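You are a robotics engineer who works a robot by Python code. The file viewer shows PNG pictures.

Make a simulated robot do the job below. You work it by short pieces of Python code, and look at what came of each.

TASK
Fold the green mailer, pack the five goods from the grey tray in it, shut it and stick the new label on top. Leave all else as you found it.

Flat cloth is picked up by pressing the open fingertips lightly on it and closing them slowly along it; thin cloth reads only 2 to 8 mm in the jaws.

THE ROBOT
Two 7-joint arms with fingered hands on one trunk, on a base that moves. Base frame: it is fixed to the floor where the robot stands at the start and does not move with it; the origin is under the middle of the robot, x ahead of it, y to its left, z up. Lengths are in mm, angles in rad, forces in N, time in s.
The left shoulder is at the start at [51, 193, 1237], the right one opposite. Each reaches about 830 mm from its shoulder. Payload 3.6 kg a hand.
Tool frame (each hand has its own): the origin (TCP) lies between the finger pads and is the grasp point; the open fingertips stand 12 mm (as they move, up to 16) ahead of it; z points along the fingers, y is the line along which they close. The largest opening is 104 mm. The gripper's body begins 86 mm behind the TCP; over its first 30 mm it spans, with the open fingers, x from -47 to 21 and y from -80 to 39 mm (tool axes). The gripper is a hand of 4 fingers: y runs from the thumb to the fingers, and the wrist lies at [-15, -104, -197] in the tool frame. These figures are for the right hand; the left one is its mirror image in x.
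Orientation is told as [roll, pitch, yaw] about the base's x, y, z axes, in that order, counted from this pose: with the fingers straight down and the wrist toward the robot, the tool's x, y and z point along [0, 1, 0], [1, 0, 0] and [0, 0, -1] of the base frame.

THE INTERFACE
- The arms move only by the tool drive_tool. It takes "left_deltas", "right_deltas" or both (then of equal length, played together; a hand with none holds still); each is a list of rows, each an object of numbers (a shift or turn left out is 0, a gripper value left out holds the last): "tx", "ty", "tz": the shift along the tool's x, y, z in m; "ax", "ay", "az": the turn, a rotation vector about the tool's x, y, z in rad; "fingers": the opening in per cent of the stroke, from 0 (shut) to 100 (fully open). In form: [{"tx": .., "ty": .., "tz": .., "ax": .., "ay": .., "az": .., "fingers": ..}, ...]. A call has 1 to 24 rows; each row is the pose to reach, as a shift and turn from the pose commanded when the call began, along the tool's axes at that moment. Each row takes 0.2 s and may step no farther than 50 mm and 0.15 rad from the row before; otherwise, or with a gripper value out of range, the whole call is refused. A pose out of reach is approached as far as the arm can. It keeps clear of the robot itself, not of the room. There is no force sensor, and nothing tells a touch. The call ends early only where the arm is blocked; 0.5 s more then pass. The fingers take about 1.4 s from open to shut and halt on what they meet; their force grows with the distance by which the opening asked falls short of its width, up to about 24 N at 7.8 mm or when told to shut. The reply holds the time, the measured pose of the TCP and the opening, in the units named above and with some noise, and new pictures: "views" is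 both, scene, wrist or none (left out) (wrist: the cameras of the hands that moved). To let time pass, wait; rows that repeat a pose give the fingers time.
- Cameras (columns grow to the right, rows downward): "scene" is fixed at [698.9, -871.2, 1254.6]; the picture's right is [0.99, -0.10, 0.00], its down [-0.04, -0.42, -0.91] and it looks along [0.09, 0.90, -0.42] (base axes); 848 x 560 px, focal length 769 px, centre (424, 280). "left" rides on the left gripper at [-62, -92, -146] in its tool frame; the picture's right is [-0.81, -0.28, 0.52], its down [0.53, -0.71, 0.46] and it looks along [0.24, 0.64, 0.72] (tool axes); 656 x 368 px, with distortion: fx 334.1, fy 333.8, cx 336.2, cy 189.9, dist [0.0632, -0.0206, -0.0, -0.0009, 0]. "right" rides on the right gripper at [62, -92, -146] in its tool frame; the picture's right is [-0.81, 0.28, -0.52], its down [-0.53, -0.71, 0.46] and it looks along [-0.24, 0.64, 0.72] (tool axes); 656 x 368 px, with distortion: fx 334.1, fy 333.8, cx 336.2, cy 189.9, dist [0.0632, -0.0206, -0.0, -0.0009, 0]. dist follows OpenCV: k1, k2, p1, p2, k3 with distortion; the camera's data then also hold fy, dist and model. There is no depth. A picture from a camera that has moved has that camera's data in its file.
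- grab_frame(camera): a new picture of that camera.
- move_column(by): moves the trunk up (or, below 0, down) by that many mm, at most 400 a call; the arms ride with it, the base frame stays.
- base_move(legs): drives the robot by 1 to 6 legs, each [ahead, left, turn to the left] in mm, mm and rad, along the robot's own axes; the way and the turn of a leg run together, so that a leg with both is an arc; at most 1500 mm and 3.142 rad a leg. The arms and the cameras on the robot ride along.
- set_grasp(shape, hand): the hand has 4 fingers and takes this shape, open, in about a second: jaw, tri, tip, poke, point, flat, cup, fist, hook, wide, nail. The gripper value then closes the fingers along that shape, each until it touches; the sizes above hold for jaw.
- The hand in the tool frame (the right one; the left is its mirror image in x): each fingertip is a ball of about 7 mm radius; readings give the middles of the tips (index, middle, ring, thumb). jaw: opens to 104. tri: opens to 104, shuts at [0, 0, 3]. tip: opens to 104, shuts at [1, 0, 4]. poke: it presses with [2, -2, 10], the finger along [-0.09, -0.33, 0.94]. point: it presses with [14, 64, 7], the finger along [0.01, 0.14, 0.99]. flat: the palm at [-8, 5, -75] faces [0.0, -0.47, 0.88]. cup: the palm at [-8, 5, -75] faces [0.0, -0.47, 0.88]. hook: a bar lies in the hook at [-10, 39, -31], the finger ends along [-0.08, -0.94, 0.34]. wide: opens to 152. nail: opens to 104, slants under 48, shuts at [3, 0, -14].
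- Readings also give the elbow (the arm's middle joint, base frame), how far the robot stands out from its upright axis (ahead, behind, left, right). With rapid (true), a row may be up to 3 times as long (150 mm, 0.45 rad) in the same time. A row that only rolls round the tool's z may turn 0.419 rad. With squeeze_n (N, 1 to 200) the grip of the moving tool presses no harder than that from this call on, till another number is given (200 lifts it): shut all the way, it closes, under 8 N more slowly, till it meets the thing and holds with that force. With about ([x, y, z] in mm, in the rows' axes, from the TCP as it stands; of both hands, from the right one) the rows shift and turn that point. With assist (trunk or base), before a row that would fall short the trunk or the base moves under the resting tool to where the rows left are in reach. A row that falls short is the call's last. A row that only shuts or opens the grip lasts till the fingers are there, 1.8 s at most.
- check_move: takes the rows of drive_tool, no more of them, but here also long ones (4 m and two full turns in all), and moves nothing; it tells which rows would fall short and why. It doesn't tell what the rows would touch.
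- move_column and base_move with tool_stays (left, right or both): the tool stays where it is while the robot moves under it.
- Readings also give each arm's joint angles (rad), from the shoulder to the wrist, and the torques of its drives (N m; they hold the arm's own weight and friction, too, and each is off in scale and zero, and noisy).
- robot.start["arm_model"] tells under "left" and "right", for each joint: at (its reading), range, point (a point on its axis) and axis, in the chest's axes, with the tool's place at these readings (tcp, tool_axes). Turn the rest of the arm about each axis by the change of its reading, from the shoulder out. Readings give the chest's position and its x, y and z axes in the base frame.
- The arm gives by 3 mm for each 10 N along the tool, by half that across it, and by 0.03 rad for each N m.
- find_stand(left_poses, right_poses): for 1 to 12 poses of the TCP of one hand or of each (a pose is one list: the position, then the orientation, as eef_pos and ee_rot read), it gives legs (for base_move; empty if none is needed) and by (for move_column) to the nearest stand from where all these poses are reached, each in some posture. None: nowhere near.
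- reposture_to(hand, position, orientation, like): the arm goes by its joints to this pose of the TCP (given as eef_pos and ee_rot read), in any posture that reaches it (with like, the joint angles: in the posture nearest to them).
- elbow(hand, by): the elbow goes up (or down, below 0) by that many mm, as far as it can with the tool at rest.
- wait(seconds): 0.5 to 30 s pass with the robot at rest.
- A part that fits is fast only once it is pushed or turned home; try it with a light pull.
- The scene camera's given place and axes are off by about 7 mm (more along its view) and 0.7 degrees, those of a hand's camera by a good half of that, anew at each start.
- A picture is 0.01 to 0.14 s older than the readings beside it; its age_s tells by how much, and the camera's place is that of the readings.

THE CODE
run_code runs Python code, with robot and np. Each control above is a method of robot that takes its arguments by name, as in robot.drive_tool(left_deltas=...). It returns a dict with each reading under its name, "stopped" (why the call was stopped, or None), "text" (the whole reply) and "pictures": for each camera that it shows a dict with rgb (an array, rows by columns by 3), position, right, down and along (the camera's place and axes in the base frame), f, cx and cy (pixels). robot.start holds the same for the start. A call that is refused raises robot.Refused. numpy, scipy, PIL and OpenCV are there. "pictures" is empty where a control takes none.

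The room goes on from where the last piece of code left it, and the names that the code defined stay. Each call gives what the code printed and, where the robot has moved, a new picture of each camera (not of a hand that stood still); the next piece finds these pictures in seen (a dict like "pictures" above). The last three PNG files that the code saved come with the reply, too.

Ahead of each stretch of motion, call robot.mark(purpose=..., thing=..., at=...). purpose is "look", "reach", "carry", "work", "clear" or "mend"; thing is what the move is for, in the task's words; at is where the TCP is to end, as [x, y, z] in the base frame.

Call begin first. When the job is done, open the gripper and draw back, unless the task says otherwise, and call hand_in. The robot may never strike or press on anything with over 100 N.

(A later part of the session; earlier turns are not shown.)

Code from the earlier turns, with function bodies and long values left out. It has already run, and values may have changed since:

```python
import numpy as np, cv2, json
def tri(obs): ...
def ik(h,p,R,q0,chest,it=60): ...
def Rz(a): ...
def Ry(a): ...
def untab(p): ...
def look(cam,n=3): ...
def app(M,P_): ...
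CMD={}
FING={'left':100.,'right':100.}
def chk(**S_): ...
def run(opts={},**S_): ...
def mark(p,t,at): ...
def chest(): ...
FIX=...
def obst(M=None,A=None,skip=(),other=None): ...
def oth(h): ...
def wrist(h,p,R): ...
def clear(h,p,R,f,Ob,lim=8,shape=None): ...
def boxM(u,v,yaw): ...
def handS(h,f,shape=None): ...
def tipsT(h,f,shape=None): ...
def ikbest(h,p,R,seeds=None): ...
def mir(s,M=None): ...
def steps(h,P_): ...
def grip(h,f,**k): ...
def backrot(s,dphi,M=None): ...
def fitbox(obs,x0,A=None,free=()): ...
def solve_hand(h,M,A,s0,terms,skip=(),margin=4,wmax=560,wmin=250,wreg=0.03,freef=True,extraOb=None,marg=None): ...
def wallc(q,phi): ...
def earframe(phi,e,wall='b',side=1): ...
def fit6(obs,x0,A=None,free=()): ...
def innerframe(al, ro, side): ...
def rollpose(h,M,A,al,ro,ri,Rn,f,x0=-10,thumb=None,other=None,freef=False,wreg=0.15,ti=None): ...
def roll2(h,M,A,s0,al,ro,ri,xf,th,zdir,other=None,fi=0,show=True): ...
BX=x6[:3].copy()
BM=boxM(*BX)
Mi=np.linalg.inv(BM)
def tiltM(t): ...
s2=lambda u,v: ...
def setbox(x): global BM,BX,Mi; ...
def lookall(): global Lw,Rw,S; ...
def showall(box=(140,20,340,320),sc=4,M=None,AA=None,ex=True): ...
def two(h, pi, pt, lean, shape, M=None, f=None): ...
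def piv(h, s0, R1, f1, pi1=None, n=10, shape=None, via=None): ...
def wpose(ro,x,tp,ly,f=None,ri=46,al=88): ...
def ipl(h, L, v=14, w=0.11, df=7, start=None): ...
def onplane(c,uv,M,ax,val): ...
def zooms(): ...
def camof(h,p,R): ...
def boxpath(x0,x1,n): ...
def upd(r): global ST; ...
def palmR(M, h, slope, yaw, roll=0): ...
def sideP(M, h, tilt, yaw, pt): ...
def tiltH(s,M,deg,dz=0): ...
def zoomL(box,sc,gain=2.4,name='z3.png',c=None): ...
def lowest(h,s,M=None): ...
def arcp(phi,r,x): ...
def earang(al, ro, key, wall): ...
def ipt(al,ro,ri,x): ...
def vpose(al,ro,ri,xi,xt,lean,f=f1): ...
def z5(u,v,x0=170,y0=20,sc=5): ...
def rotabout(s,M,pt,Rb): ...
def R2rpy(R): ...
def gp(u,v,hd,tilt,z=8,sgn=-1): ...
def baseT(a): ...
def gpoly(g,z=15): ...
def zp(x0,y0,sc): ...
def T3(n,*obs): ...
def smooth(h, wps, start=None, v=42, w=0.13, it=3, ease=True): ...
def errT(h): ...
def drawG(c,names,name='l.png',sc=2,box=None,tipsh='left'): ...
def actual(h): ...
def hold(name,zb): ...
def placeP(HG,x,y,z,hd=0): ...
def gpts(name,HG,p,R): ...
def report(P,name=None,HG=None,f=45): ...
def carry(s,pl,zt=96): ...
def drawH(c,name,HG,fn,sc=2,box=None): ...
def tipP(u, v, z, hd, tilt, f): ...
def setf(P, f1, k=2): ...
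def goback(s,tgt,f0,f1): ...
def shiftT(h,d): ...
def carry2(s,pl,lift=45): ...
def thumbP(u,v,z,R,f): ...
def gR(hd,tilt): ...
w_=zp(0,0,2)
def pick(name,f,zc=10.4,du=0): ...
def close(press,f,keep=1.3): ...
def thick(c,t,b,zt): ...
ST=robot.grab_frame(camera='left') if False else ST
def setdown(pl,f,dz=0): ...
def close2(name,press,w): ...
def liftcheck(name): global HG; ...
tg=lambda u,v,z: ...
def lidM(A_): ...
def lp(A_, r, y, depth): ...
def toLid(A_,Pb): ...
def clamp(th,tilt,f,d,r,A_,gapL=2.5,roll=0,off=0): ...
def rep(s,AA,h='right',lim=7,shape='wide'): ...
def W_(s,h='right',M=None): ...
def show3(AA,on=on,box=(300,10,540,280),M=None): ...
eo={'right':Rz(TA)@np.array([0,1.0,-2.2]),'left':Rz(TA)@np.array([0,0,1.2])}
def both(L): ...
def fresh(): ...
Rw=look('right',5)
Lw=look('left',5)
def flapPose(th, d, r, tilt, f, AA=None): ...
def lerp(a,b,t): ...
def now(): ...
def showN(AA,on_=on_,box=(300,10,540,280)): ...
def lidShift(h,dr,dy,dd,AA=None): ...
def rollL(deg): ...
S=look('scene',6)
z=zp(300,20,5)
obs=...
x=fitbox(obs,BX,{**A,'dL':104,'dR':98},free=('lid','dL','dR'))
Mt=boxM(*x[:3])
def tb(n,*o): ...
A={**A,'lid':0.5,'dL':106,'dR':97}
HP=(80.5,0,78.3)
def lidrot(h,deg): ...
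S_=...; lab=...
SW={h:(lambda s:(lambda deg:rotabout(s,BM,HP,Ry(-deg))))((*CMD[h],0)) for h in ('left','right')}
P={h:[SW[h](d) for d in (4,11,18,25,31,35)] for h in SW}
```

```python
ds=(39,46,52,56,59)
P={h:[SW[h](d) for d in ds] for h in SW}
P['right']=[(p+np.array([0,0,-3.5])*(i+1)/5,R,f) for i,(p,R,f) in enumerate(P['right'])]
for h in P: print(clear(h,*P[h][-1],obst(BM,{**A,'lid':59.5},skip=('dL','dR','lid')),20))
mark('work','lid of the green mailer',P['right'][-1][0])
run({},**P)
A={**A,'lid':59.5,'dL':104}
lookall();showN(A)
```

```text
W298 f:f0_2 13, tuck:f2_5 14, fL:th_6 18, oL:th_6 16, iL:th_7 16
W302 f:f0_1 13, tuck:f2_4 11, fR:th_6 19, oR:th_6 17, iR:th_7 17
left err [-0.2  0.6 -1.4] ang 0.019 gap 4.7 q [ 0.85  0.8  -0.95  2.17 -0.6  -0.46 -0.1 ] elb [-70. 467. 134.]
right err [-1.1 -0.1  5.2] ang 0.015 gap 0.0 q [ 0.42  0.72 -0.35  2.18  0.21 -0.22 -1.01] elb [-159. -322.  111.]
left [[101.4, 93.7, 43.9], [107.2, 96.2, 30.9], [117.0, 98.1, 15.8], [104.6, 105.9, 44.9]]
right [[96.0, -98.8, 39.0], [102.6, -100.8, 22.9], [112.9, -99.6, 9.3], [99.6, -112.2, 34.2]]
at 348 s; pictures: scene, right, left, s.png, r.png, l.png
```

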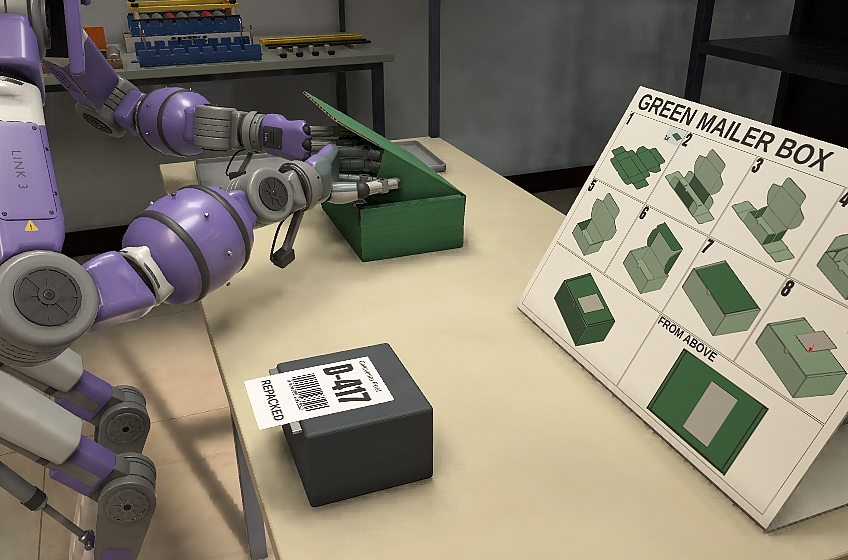

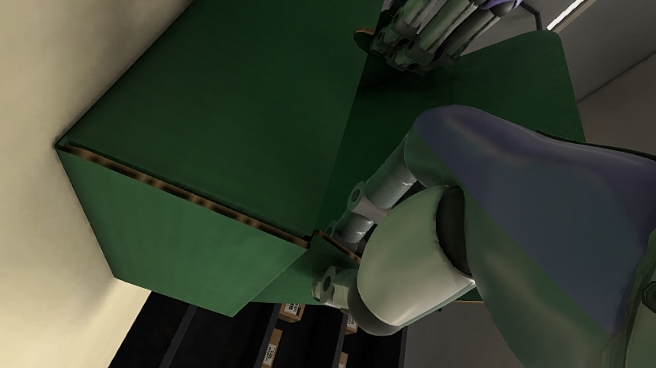

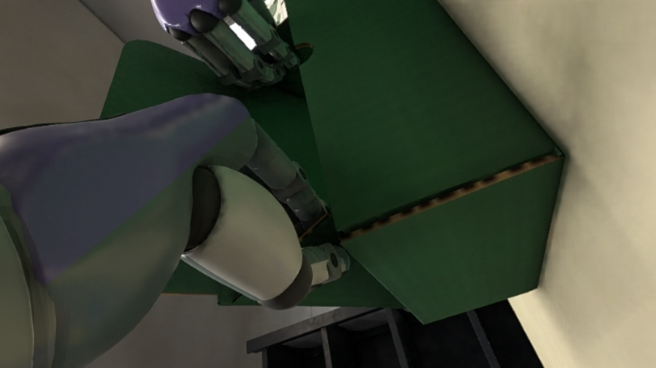

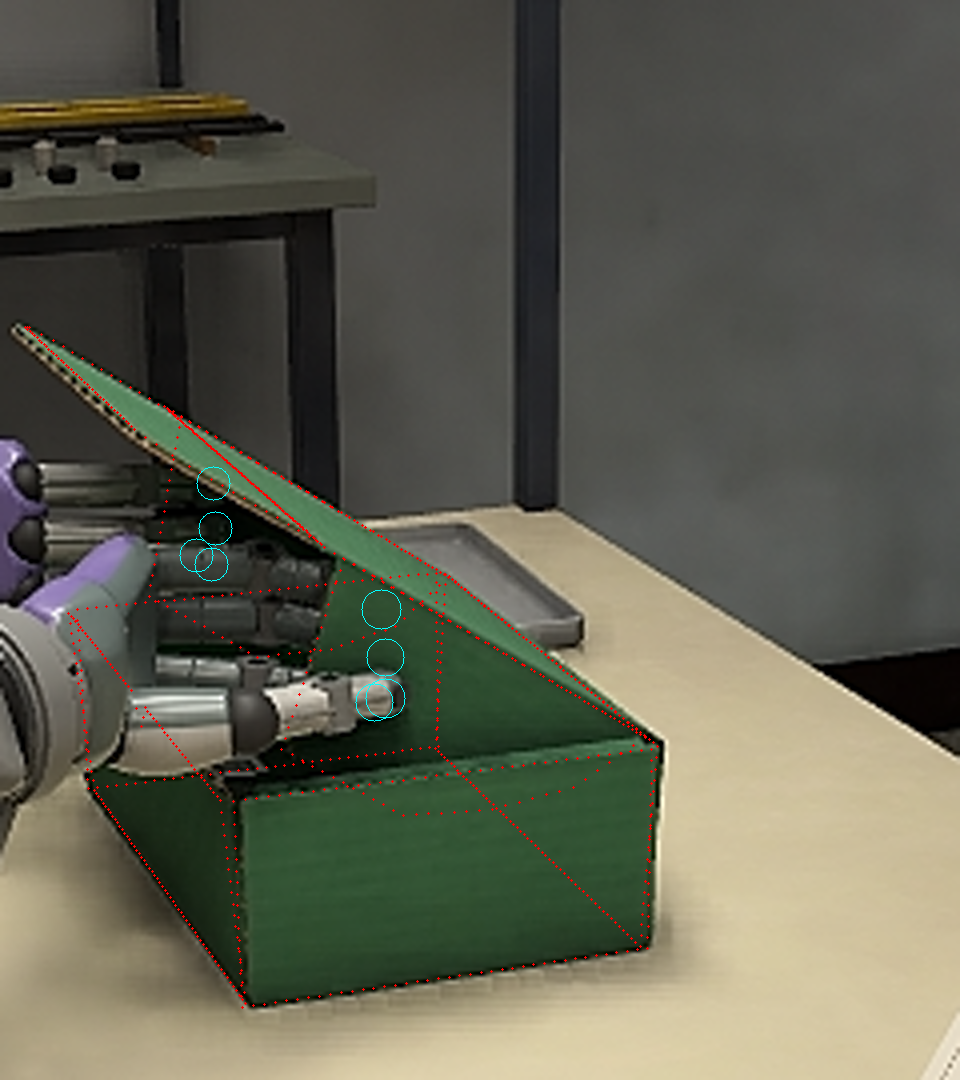

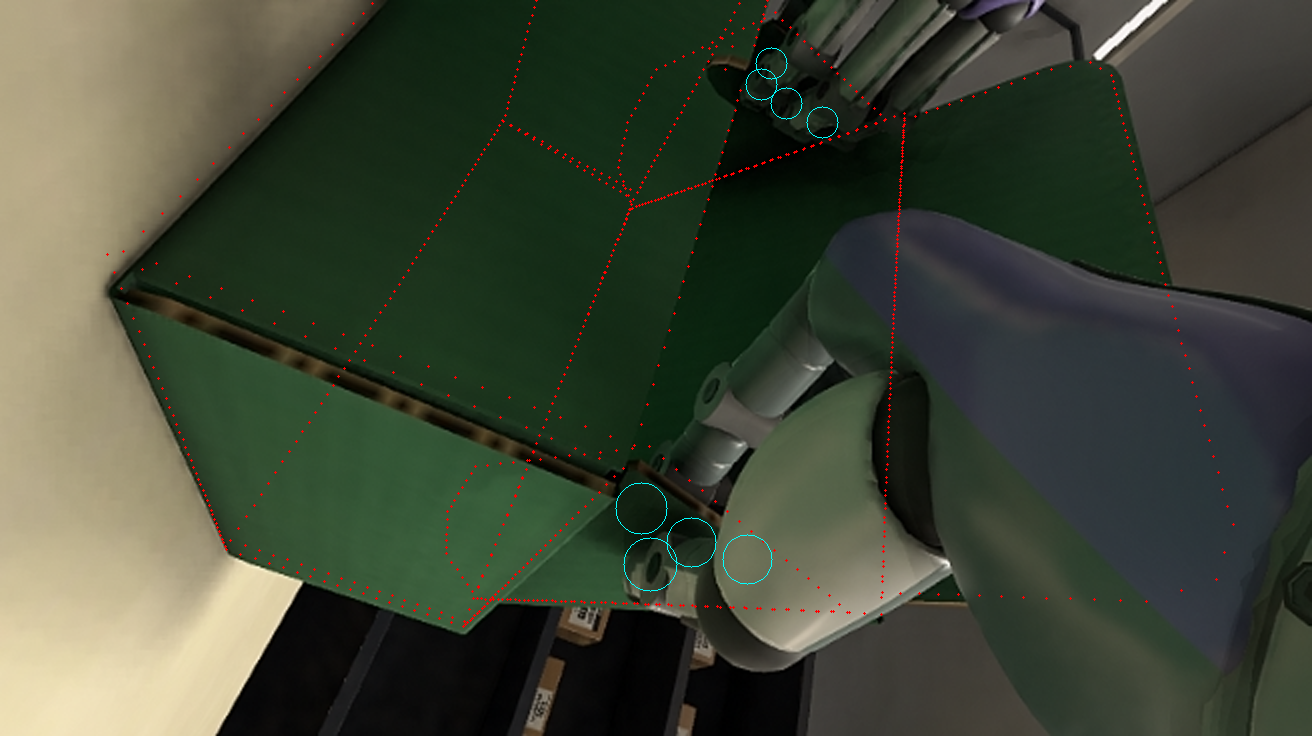

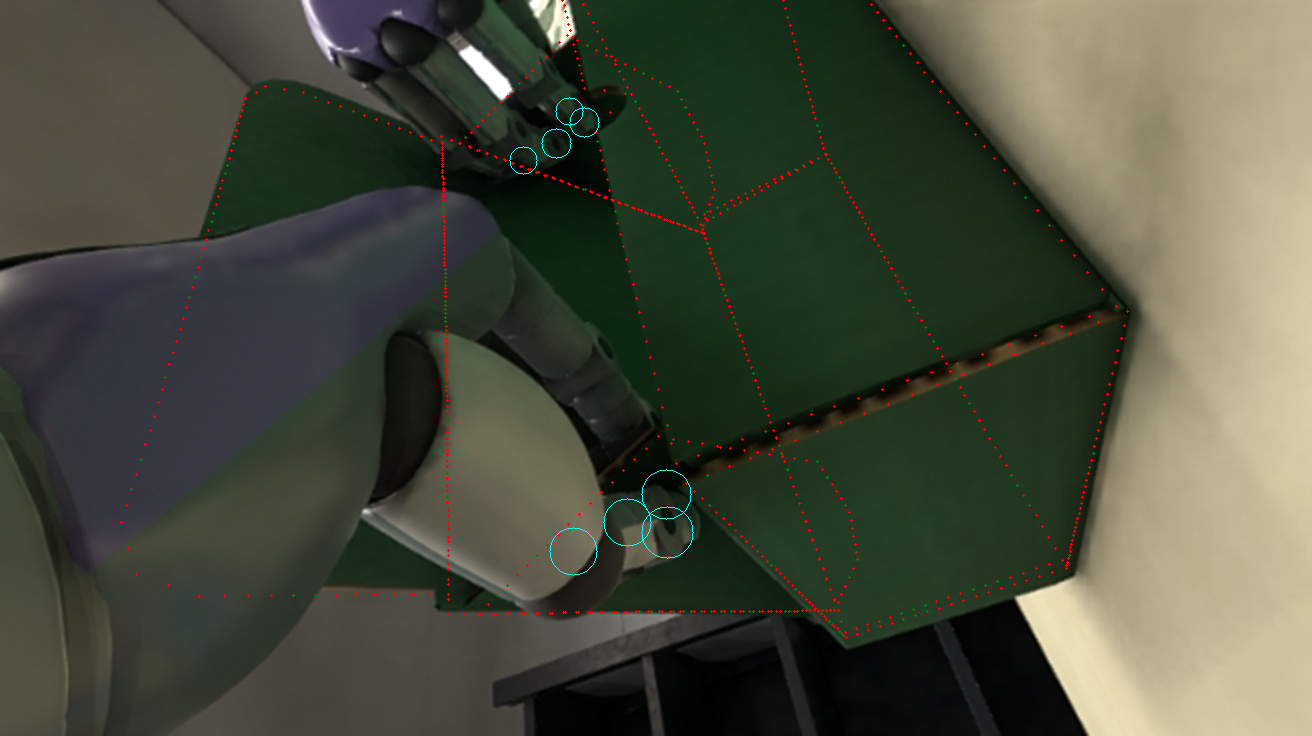

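```python
setbox([309.5,20.5,-1.4])
HX,HZ,LL=81.0,78.5,149.5
def tuckP(al,ph,d,off=0):
    a,ps=np.radians(al),np.radians(al+ph)
    return np.array([HX-LL*np.sin(a)-d*np.sin(ps)+off*np.cos(ps),0,HZ+LL*np.cos(a)+d*np.cos(ps)+off*np.sin(ps)])
THW=np.array([0,-83,-15.])
RV=np.c_[[0,1,0],[1,0,0],[0,0,-1.]]
def thumbPose(al,ph,d,tilt,off=9,y=0,yaw=0,f=100):
    R=Ry(-tilt)@Rz(yaw)@RV;c=tuckP(al,ph,d,off)+[0,y,0]
    return (c-R@tipsT('right',f,'wide')[3],R,f)
def toB(h): return (app(Mi,CMD[h][0])[0],BM[:3,:3].T@CMD[h][1],FING[h])
def Wd(s): return (app(BM,s[0])[0],BM[:3,:3]@s[1],s[2])
print((Ry(-30)@RV).round(2))
for al,ph,d,tilt in ((55,0,58,-8),(55,18,57,-5),(55,50,54,8),(57,80,51,25),(60,103,49,40),(66,102,49,42)):
    s=Wd(thumbPose(al,ph,d,tilt));AA={**A,'lid':al+4,'tuck':ph}
    print(al,ph,app(Mi,s[0])[0].round(),clear('right',*s,obst(BM,AA),10),ikbest('right',s[0],s[1]))
```

```text
[[ 0.    0.87  0.5 ]
 [ 1.    0.    0.  ]
 [ 0.    0.5  -0.87]]
55 0 [ -4.   0. 178.] W401 tuck:th_9 1 [ 2.11  0.53 -1.49  1.8   1.13 -1.52  1.29] e0/0.00 m0.49 j6 W401 elb[ 118. -258.  363.]
55 18 [-12.  -0. 167.] W378 tuck:th_9 2 [ 2.07  0.55 -1.49  1.89  1.04 -1.53  1.35] e0/0.00 m0.48 j6 W378 elb[ 115. -264.  351.]
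55 50 [-12.   0. 156.] W324 tuck:th_9 3 [ 1.99  0.59 -1.51  2.06  0.72 -1.55  1.49] e0/0.00 m0.45 j4 W324 elb[ 109. -274.  328.]
57 80 [ -4.  -0. 150.] W283 tuck:th_9 4 [ 0.94  0.08 -0.56  2.18 -0.29 -1.59  0.51] e0/0.00 m0.33 j4 W283 elb[ -13. -135.   78.]
60 103 [  2.  -0. 151.] W276 lid:th_4 9, tuck:th_6 3 [ 0.79  0.14 -0.62  2.21 -0.51 -1.26  0.63] e0/0.00 m0.31 j4 W276 elb[ -56. -153.   59.]
66 102 [ -3.   0. 138.] W279 f:th_9 9, lid:th_4 7, tuck:th_6 1 [ 0.73  0.15 -0.63  2.2  -0.58 -1.17  0.67] e0/0.00 m0.31 j4 W279 elb[ -76. -156.   53.]
at 348 s; pictures: none, as the robot has not moved
```

```python
s0=toB('right');s0=(app(Mi,actual('right')[0])[0],s0[1],0)
eR=CMD['right'][0]-actual('right')[0];print(eR,s0[0].round(1),s0[1].round(2))
T1=thumbPose(55.5,0,58,-8,off=22);T2=thumbPose(55.5,0,58,-8,off=9);T3_=thumbPose(55.5,16,57,-5)
def ori_(t): return lerp(s0,T1,t)[1]
zt=s0[1][:,2]
wps=[(s0[0]-zt*30+[0,-3,0],s0[1],22),(s0[0]-zt*62+[0,-8,2],s0[1],22),(np.array([-90,-165,125.]),ori_(.08),22),(np.array([-70,-200,185.]),ori_(.35),35),(np.array([-30,-150,250.]),ori_(.68),75),(T1[0]+[5,-40,38],ori_(.93),100),T1]
st=(s0[0],s0[1],22)
PB=[(s0[0],s0[1],11),(s0[0]-zt*2,s0[1],22)]+smooth('right',wps,start=(s0[0]-zt*2,s0[1],22),v=40,w=.14)
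AA={**A,'dR':91}
Ob=obst(BM,AA,other=oth('left'));q=ST['right_joint angles']
for s in PB:
    w=Wd(s);q,e,mg,P_=ik('right',w[0],w[1],q,chest(),40)
    print(s[0].round(),round(s[2]),clear('right',*w,Ob,15),q.round(1),'e%.0f'%e)
```

```text
[ 1.03131661  0.38570301 -5.15171096] [-23.7 -98.2 109.4] [[-0.11  0.07  0.99]
 [ 0.1   0.99 -0.06]
 [-0.99  0.09 -0.12]]
[-24. -98. 109.] 11 W297 lid:f2_9 -0, tuck:f2_4 7, dR:th_9 -3 [ 0.4  0.7 -0.4  2.2  0.2 -0.2 -1. ] e0
[-26. -98. 110.] 22 W296 lid:f2_9 -1, tuck:f2_5 6, dR:th_9 5 [ 0.4  0.7 -0.4  2.2  0.2 -0.2 -1. ] e0
[-46. -99. 112.] 22 W280 lid:f2_9 9, tuck:f2_8 11, dR:th_9 6 [ 0.3  0.7 -0.3  2.3  0.2 -0.2 -1. ] e0
[ -81. -109.  119.] 22 W255  [ 0.2  0.8 -0.2  2.4  0.1 -0.2 -1. ] e0
[ -88. -145.  124.] 22 W245  [ 0.1  0.8 -0.1  2.4  0.2 -0.3 -0.9] e0
[ -86. -167.  136.] 24 W227  [ 0.   0.8  0.   2.5  0.3 -0.4 -0.8] e0
[ -82. -179.  150.] 27 W207  [ 0.1  0.8  0.1  2.5  0.3 -0.6 -0.7] e4
[ -77. -187.  164.] 31 W190  [ 0.2  0.7  0.1  2.5  0.4 -0.8 -0.6] e22
[ -71. -190.  178.] 36 W178  [ 0.4  0.7  0.1  2.5  0.4 -1.  -0.5] e31
[ -64. -188.  192.] 41 W175  [ 0.6  0.8 -0.   2.5  0.4 -1.2 -0.3] e29
[ -57. -183.  206.] 48 W182  [ 0.8  0.9 -0.2  2.5  0.4 -1.4 -0.1] e16
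[ -49. -174.  219.] 56 W199  [ 1.1  1.  -0.4  2.5  0.5 -1.5  0.2] e0
[ -41. -162.  230.] 64 W224  [ 1.4  1.  -0.7  2.4  0.6 -1.5  0.4] e0
[ -32. -147.  238.] 71 W254  [ 1.8  1.  -1.   2.3  0.8 -1.6  0.6] e0
[ -23. -127.  241.] 79 W286  [ 2.   0.9 -1.2  2.2  0.9 -1.6  0.8] e0
[ -14. -103.  239.] 86 W319  [ 2.1  0.8 -1.4  2.1  1.  -1.5  0.9] e0
[ -4. -73. 232.] 92 W353  [ 2.2  0.7 -1.4  2.   1.1 -1.5  1. ] e0
[  3. -43. 221.] 98 W384  [ 2.2  0.6 -1.5  1.9  1.1 -1.5  1.1] e0
[  4. -12. 200.] 100 W404  [ 2.2  0.6 -1.5  1.8  1.2 -1.5  1.2] e0
[  3.   0. 188.] 100 W409 tuck:th_9 14 [ 2.2  0.5 -1.5  1.8  1.2 -1.5  1.3] e0
at 348 s; pictures: none, as the robot has not moved
```

```python
def oriPY(pitch,yaw): return Rz(yaw)@Ry(pitch)@s0[1]
wps=[(s0[0]-zt*30+[0,-3,0],s0[1],22),(s0[0]-zt*62+[0,-8,0],s0[1],22),(np.array([-82,-170,120.]),oriPY(4,0),20),(np.array([-15,-200,150.]),oriPY(32,-10),30),(np.array([30,-165,215.]),oriPY(62,-42),70),(T1[0]+[12,-45,38],ori_(.93),100),T1]
PB=[(s0[0],s0[1],11),(s0[0]-zt*2,s0[1],22)]+smooth('right',wps,start=(s0[0]-zt*2,s0[1],22),v=42,w=.145)
q=ST['right_joint angles']
for s in PB:
    w=Wd(s);q,e,mg,P_=ik('right',w[0],w[1],q,chest(),40)
    print(s[0].round(),round(s[2]),clear('right',*w,Ob,18),q.round(1),'e%.0f'%e,untab(wrist('right',w[0],w[1])).round())
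PW=[Wd(s) for s in PB];PW=[(p+eR*max(0,1-i/8)+eo['right']*min(1,i/8),R,f) for i,(p,R,f) in enumerate(PW)]
print(steps('right',PW));chk(right=PW)
```

```text
[-24. -98. 109.] 11 W297 lid:f2_9 -0, tuck:f2_4 7, dR:th_9 -3 [ 0.4  0.7 -0.4  2.2  0.2 -0.2 -1. ] e0 [  33. -194.  142.]
[-26. -98. 110.] 22 W296 lid:f2_9 -1, tuck:f2_5 6, dR:th_9 5 [ 0.4  0.7 -0.4  2.2  0.2 -0.2 -1. ] e0 [  31. -193.  142.]
[-48. -99. 112.] 22 W280 lid:f2_9 10, tuck:f2_8 11, dR:th_9 6 [ 0.3  0.7 -0.3  2.3  0.2 -0.2 -1. ] e0 [   9. -194.  145.]
[ -82. -113.  117.] 22 W258  [ 0.2  0.8 -0.2  2.4  0.1 -0.2 -0.9] e0 [ -25. -207.  152.]
[ -80. -153.  120.] 21 W261  [ 0.1  0.9 -0.1  2.4  0.2 -0.2 -0.9] e0 [ -23. -245.  169.]
[ -64. -176.  128.] 23 W255  [ 0.1  1.1 -0.   2.4  0.4 -0.3 -0.7] e0 [  -3. -260.  208.]
[ -46. -186.  136.] 25 W255  [ 0.3  1.2 -0.1  2.3  0.5 -0.4 -0.6] e0 [  22. -261.  246.]
[ -30. -191.  145.] 29 W260  [ 0.6  1.2 -0.2  2.3  0.7 -0.6 -0.6] e0 [  48. -255.  282.]
[ -16. -192.  156.] 35 W269  [ 0.8  1.2 -0.3  2.3  0.8 -0.8 -0.6] e0 [  72. -245.  315.]
[  -5. -189.  167.] 41 W281  [ 1.   1.1 -0.4  2.2  0.9 -1.  -0.5] e0 [  95. -231.  344.]
[   5. -185.  179.] 48 W296  [ 1.2  1.  -0.5  2.2  0.9 -1.1 -0.3] e0 [ 116. -215.  372.]
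[  13. -177.  190.] 55 W314  [ 1.4  1.  -0.7  2.1  0.9 -1.3 -0.2] e0 [ 136. -199.  397.]
[  19. -167.  200.] 62 W331  [ 1.6  1.  -0.8  2.1  1.  -1.3 -0. ] e0 [ 154. -180.  419.]
[  23. -154.  208.] 69 W346  [ 1.7  0.9 -1.   2.   1.  -1.4  0.1] e0 [ 169. -160.  436.]
[  24. -137.  215.] 76 W359  [ 1.9  0.9 -1.1  2.   1.  -1.4  0.3] e0 [ 180. -138.  449.]
[  24. -118.  219.] 82 W368  [ 2.   0.8 -1.2  1.9  1.  -1.4  0.5] e0 [ 187. -113.  457.]
[ 21. -95. 221.] 87 W374  [ 2.1  0.8 -1.3  1.9  1.1 -1.5  0.7] e0 [190. -86. 463.]
[ 18. -72. 221.] 93 W383  [ 2.1  0.7 -1.4  1.9  1.1 -1.5  0.9] e0 [194. -58. 467.]
[ 13. -45. 218.] 98 W394  [ 2.2  0.6 -1.5  1.8  1.1 -1.5  1.1] e0 [200. -31. 468.]
[  6. -14. 199.] 100 W405  [ 2.2  0.6 -1.5  1.8  1.2 -1.5  1.2] e0 [207.  -3. 456.]
[  3.   0. 188.] 100 W409 tuck:th_9 14 [ 2.2  0.5 -1.5  1.8  1.2 -1.5  1.3] e0 [210.   8. 447.]
(np.float64(39.9), np.float64(0.14))
21 rows: every row is in reach
right fingertips at the last pose, as now bent (base frame): [[757.0, 270.0, 987.0], [761.0, 253.0, 986.0], [768.0, 237.0, 987.0], [747.0, 260.0, 988.0]]
at 348 s; pictures: scene
```

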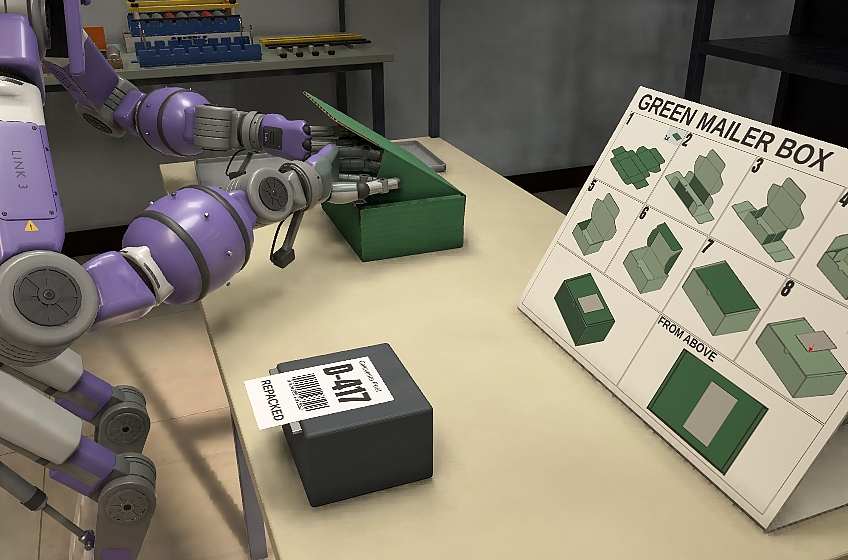

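```python
PW[0]=(CMD['right'][0],CMD['right'][1],22);PW2=[PW[0]]+PW[2:]
print(steps('right',PW2))
mark('reach','tuck flap of the green mailer',PW2[-1][0])
run({},right=PW2)
lookall();showN({**A,'dR':91},box=(270,0,510,270))
```

```text
(np.float64(39.9), np.float64(0.14))
right err [ 1.9 -0.2  2.1] ang 0.012 gap 152.0 q [ 1.72  0.38 -0.95  1.78  0.78 -1.88  1.03] elb [ 119. -218.  258.]
left [[100.9, 93.9, 46.0], [108.5, 95.3, 30.6], [117.7, 97.2, 16.3], [104.3, 105.8, 44.7]]
right [[59.1, 5.6, -95.6], [59.2, -10.9, -95.5], [61.5, -27.4, -98.8], [208.1, 2.5, -21.1]]
at 354 s; pictures: scene, right, s.png, r.png, l.png
```

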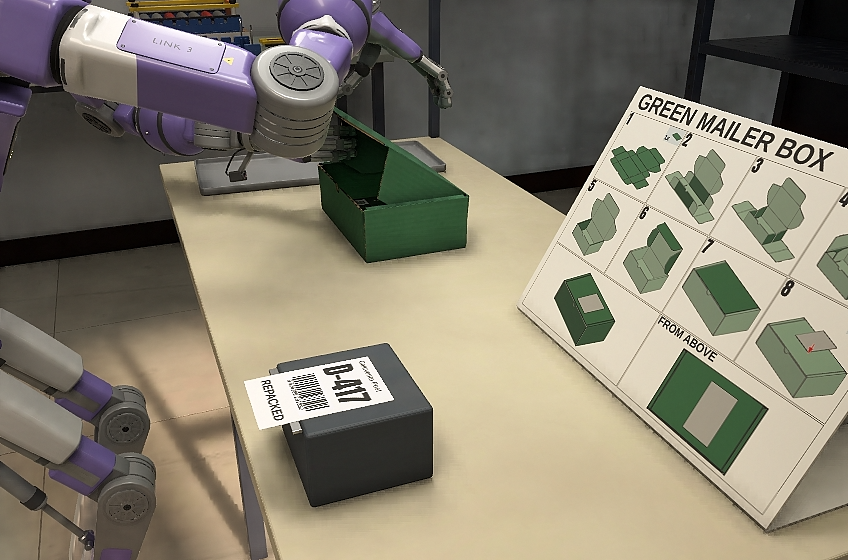

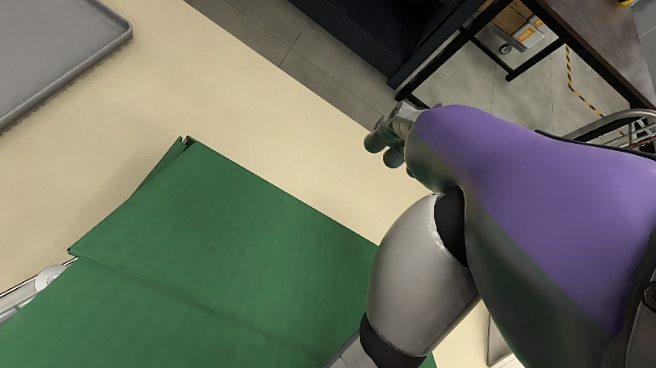

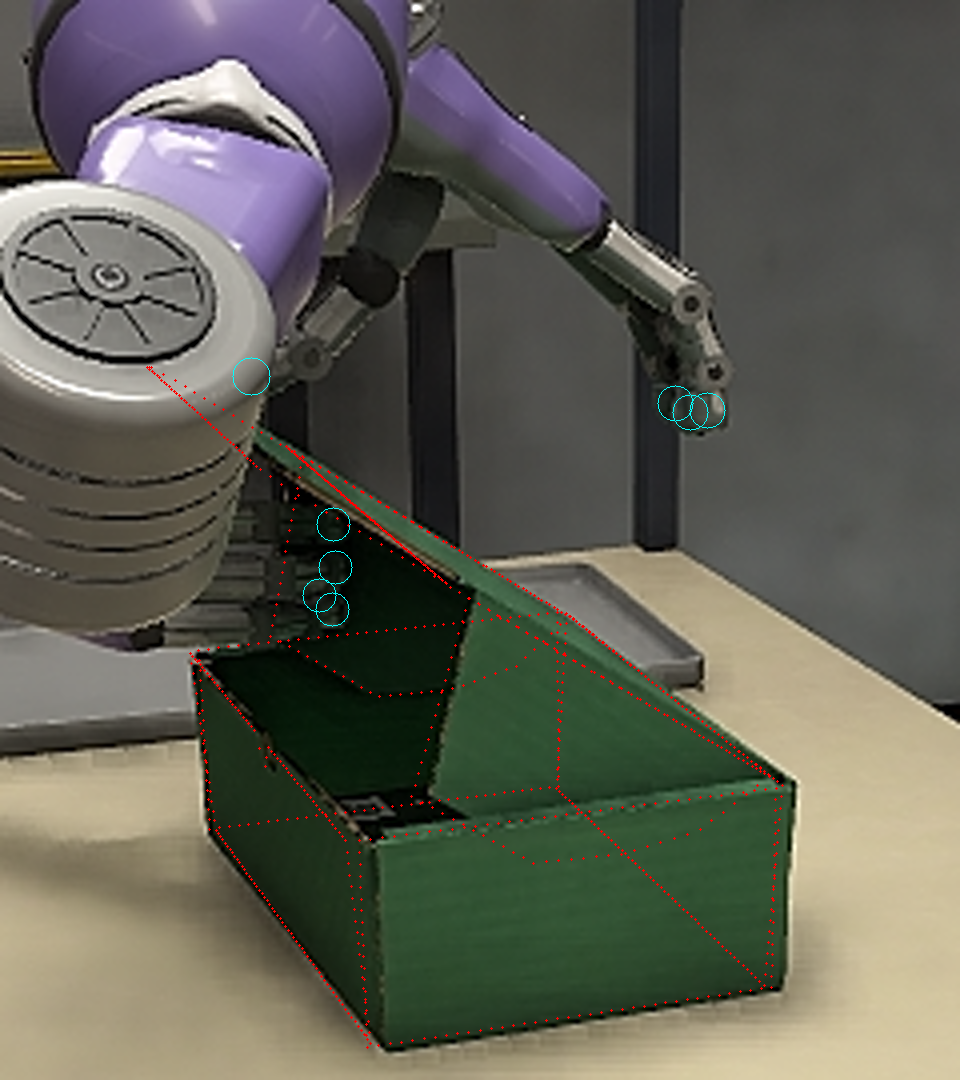

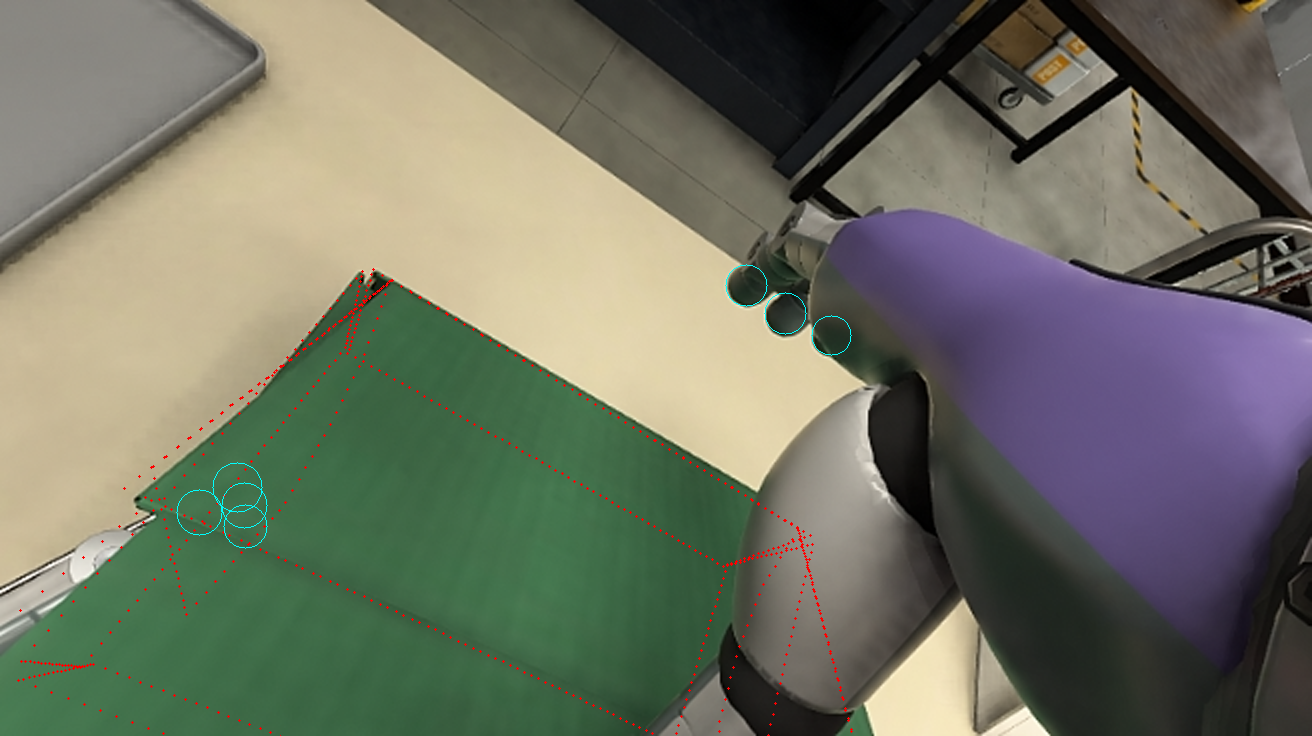

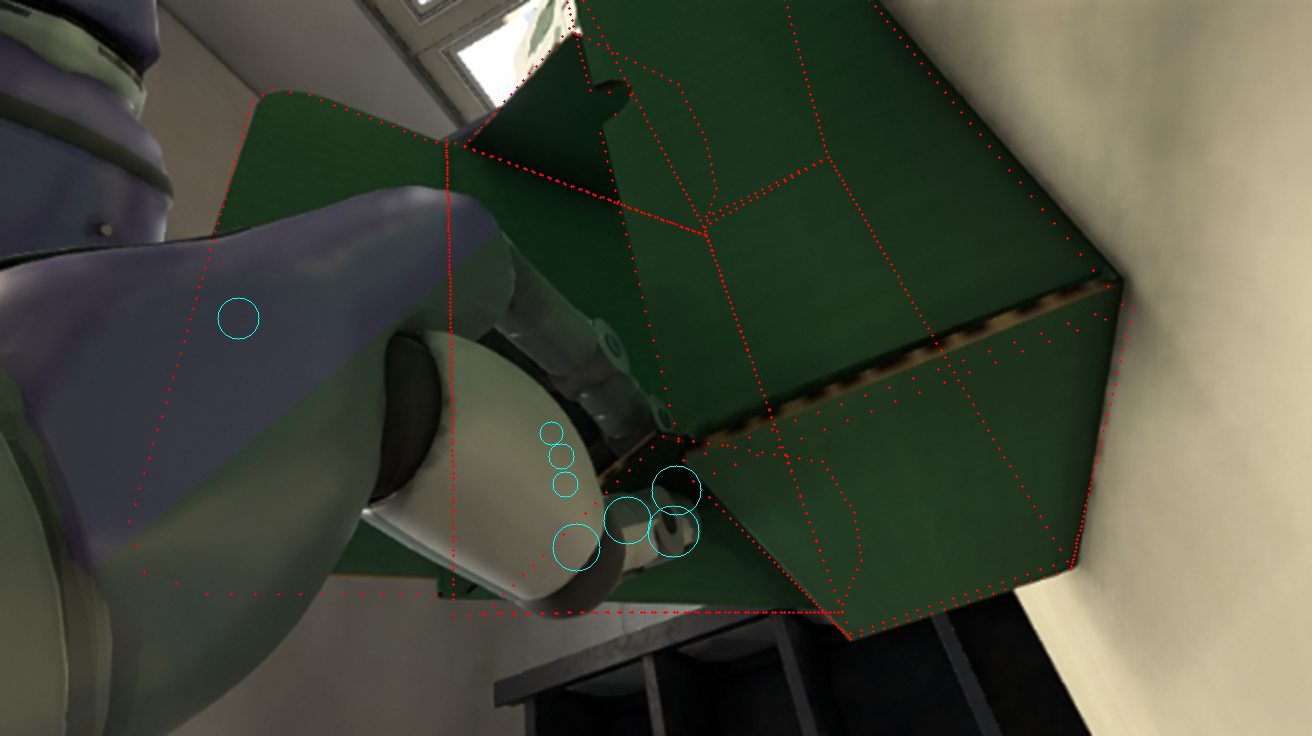

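```python
S=look('scene',6)
zoomL((290,40,490,280),5,1.8,'s.png',S)
zoomL((0,100,400,368),3,1.5,'r.png',Rw);zoomL((0,0,656,368),2,2.6,'l.png',Lw)
```

```text
at 354 s; pictures: s.png, r.png, l.png
```

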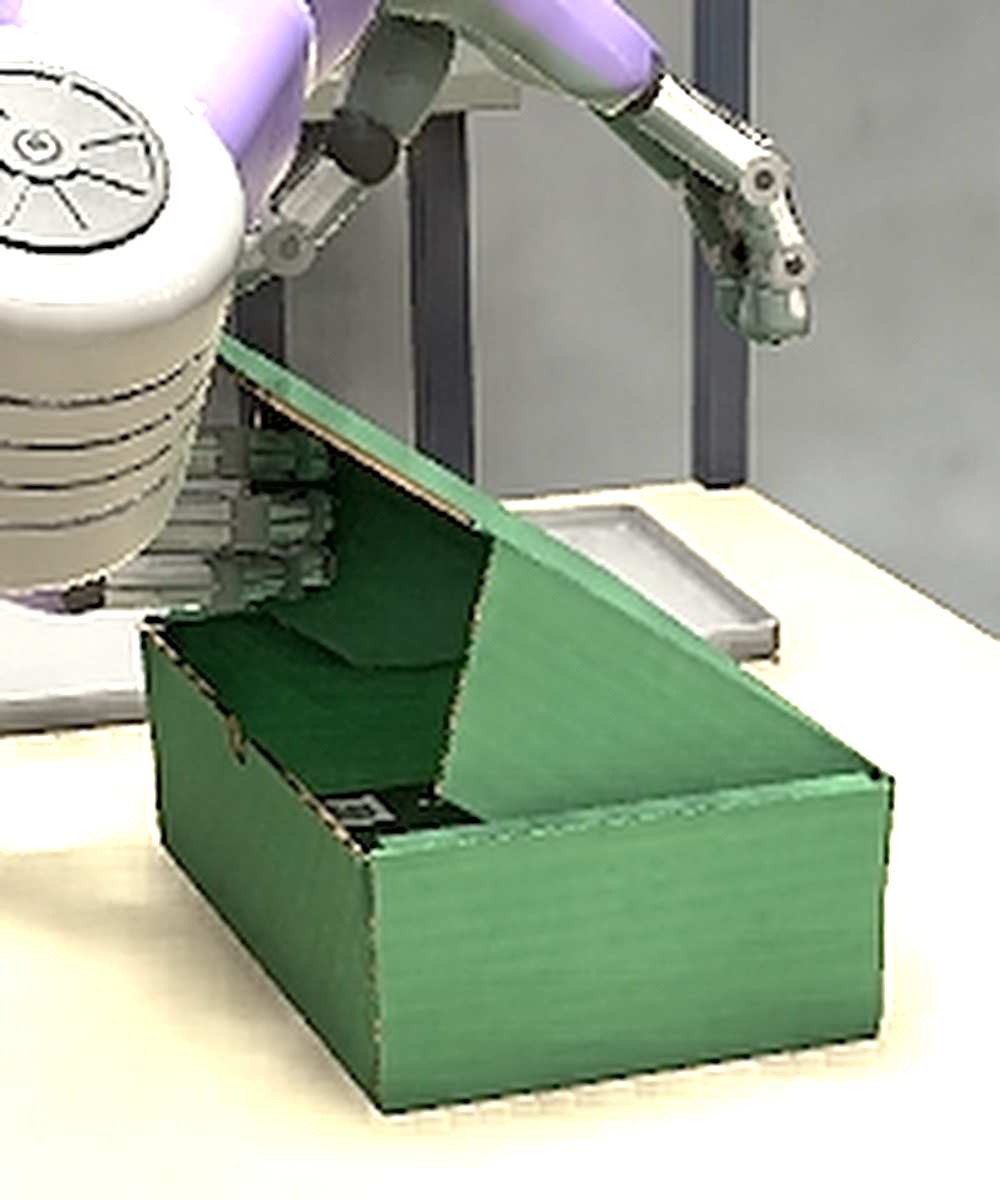

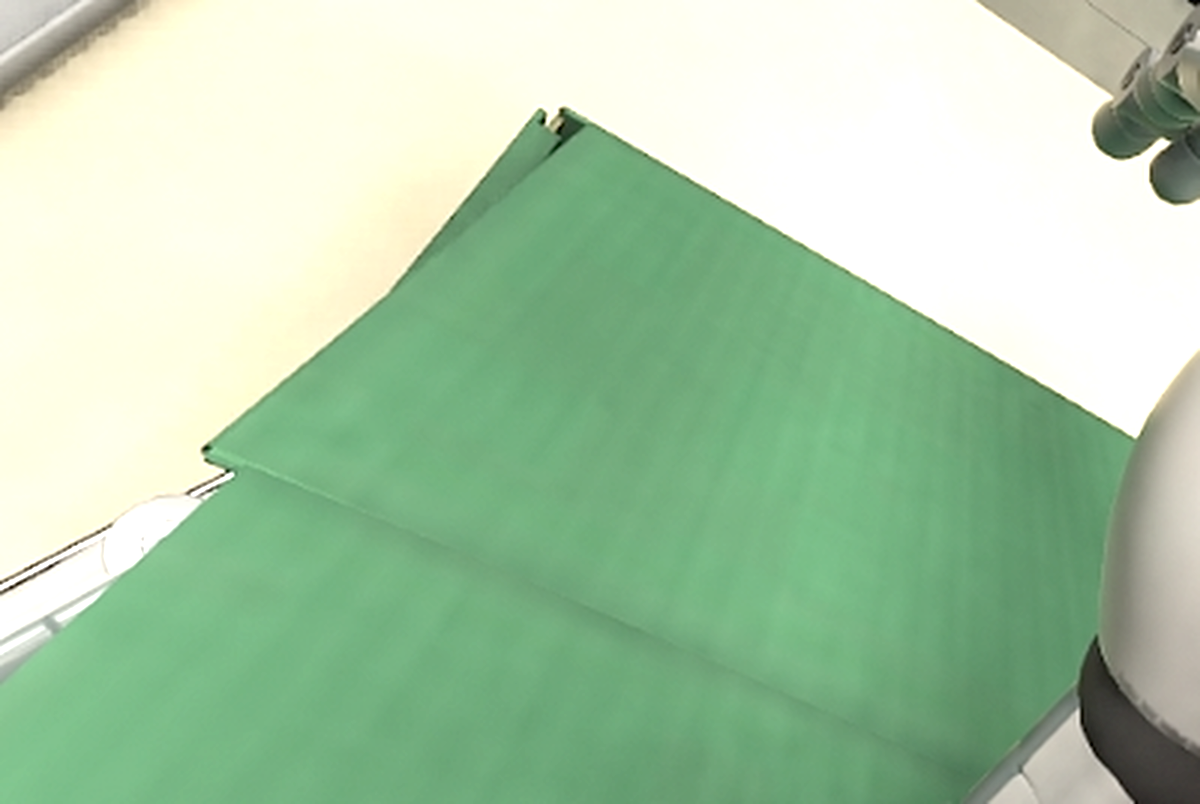

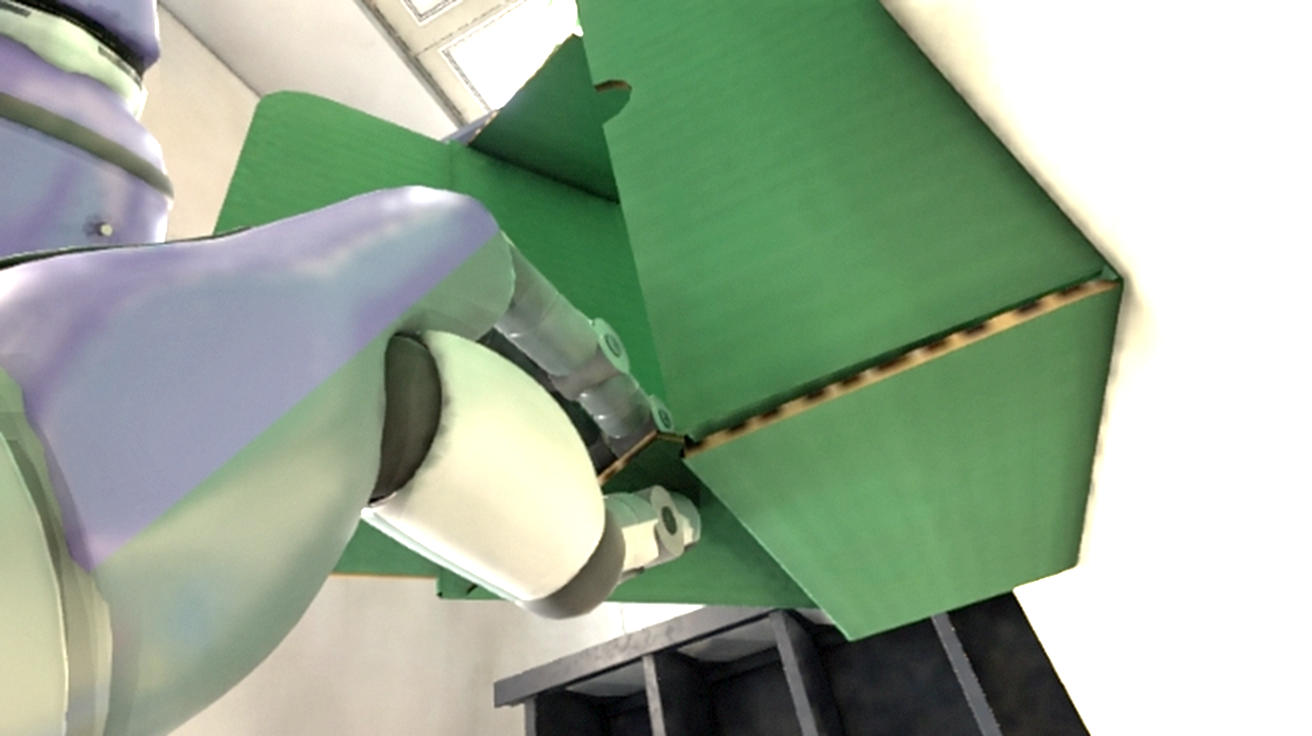

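```python
z=zp(290,40,5);zr=zp(0,100,3)
obs=[(S,z(383,1113),'oR',0),(S,z(878,1035),'oR',1),(S,z(161,843),'oL',0),(S,z(147,627),'f',2),(S,z(367,857),'f',6),(S,z(880,772),'lid',0),(S,z(480,531),'lid',1),(S,z(437,792),'dR',4),
(Rw,zr(585,122),'lid',3),(Rw,zr(205,462),'lid',2),(Rw,zr(540,111),'oL',2),
(Lw,w_(1078,566),'oL',1),(Lw,w_(1122,280),'oL',0),(Lw,w_(849,640),'oL',2),(Lw,w_(685,458),'oL',3),(Lw,w_(440,598),'lid',2),(Lw,w_(670,437),'f',2)]
x=fitbox(obs,BX,{**A,'dR':91},free=('lid','f'))
x_s=fitbox(obs[:8],BX,{**A,'dR':91},free=('lid','f'))
Mt=boxM(*x[:3])
tb('creaseL',(Rw,*zr(205,462)),(Lw,*w_(440,598)))
tb('fTL',(S,*z(147,627)),(Lw,*w_(670,437)))
tb('notchL',(S,*z(228,715)),(Lw,*w_(603,125)))
tb('notchR',(S,*z(248,738)),(Lw,*w_(594,85)))
tb('creaseR',(S,*z(478,529)),(Lw,*w_(450,143)))
tb('oL2',(Rw,*zr(540,111)),(Lw,*w_(849,640)))
tb('dR4',(S,*z(437,792)),(Lw,*w_(575,35)))
print(ST['right_fingertips'])
for nm,uv in (('IP',(288,246)),('MCP',(362,150))):
    X=onplane(S,*z(*uv),app(Mt,[0,2,0])[0],Mt[:3,1]);p,R=actual('right');print(nm,(R.T@(X-p)).round(1))
```

```text
[3.112e+02 1.810e+01 3.000e-01] {'lid': 59.7, 'f': 86.4} median 1.4 bad [('lid', 2, 5)]
[3.103e+02 1.620e+01 2.000e-01] {'lid': 58.8, 'f': 88.3} median 0.7 bad []
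creaseL [[-40.9 108.5 163.2]] [0.2, 0.2]
fTL [[-79.3 115.3  77.8]] [1.7, 1.7]
notchL [[-81.7  10.4  77.6]] [0.7, 0.7]
notchR [[-81.8 -11.4  77.3]] [0.6, 0.6]
creaseR [[ -41.  -108.6  162.3]] [0.4, 0.4]
oL2 [[ 78.3 120.4  78.2]] [0.4, 0.4]
dR4 [[ -54.8 -107.8   87.9]] [0.9, 0.9]
[[5.8, 82.8, -15.0], [-10.0, 83.0, -13.4], [-28.5, 83.9, -17.0], [1.1, -83.2, -14.9]]
Traceback (most recent call last):
  File "code300", line 17, in <module>
    X=onplane(S,*z(*uv),app(Mt,[0,2,0])[0],Mt[:3,1]);p,R=actual('right');print(nm,(R.T@(X-p)).round(1))
  File "code158", line 8, in onplane
    o,d=ray(c,*uv);Mi_=np.linalg.inv(M);o=app(Mi_,o)[0];d=Mi_[:3,:3]@d;return o+d*(val-o[ax])/d[ax]
        ~~~^^^^^^^
TypeError: Value after * must be an iterable, not float
at 354 s; pictures: none, as the robot has not moved
```

```python
setbox(x);A={**A,'lid':59.3,'f':86.8,'dR':91};LL=148.5
eoR=np.array([-1.2,-0.2,-3.5])
def RW(L): return [(lambda w:(w[0]+eoR,w[1],w[2]))(Wd(s)) for s in L]
P=RW([thumbPose(55.3,0,58,-7,off=18,f=90),thumbPose(55.3,0,58,-7,off=13,f=80),thumbPose(55.3,2,58,-6,f=80),thumbPose(55.3,10,57.5,-6,f=80),thumbPose(55.3,17,57,-6,f=80)])
print(steps('right',P));
mark('work','tuck flap of the green mailer',P[-1][0])
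run({},right=P)
lookall();showN({**A,'tuck':17},box=(270,0,510,270));print(ST['right_fingertips']);print(app(Mi,now()['right']).round(1),tuckP(55.3,17,57,9))
```

```text
(np.float64(9.7), np.float64(0.035))
right err [-0.4  0.4  1.9] ang 0.008 gap 118.8 q [ 1.78  0.5  -1.09  1.94  0.88 -1.79  1.17] elb [ 113. -251.  277.]
left [[99.6, 96.8, 44.3], [107.4, 98.4, 30.3], [116.1, 99.1, 15.6], [102.9, 109.0, 44.2]]
right [[86.6, 5.8, -53.5], [84.9, -11.3, -53.4], [87.7, -27.8, -56.4], [216.8, 0.3, 9.9]]
[[6.3, 60.2, -0.3], [-11.1, 64.4, -0.5], [-27.3, 67.7, -5.1], [1.6, -58.5, 1.7]]
[[  40.7    5.8  171.1]
 [  42.   -11.3  170.1]
 [  41.4  -27.8  174.1]
 [-105.6    0.2  196.1]] [-92.65379698   0.         188.94184703]
at 359 s; pictures: scene, right, s.png, r.png, l.png
```

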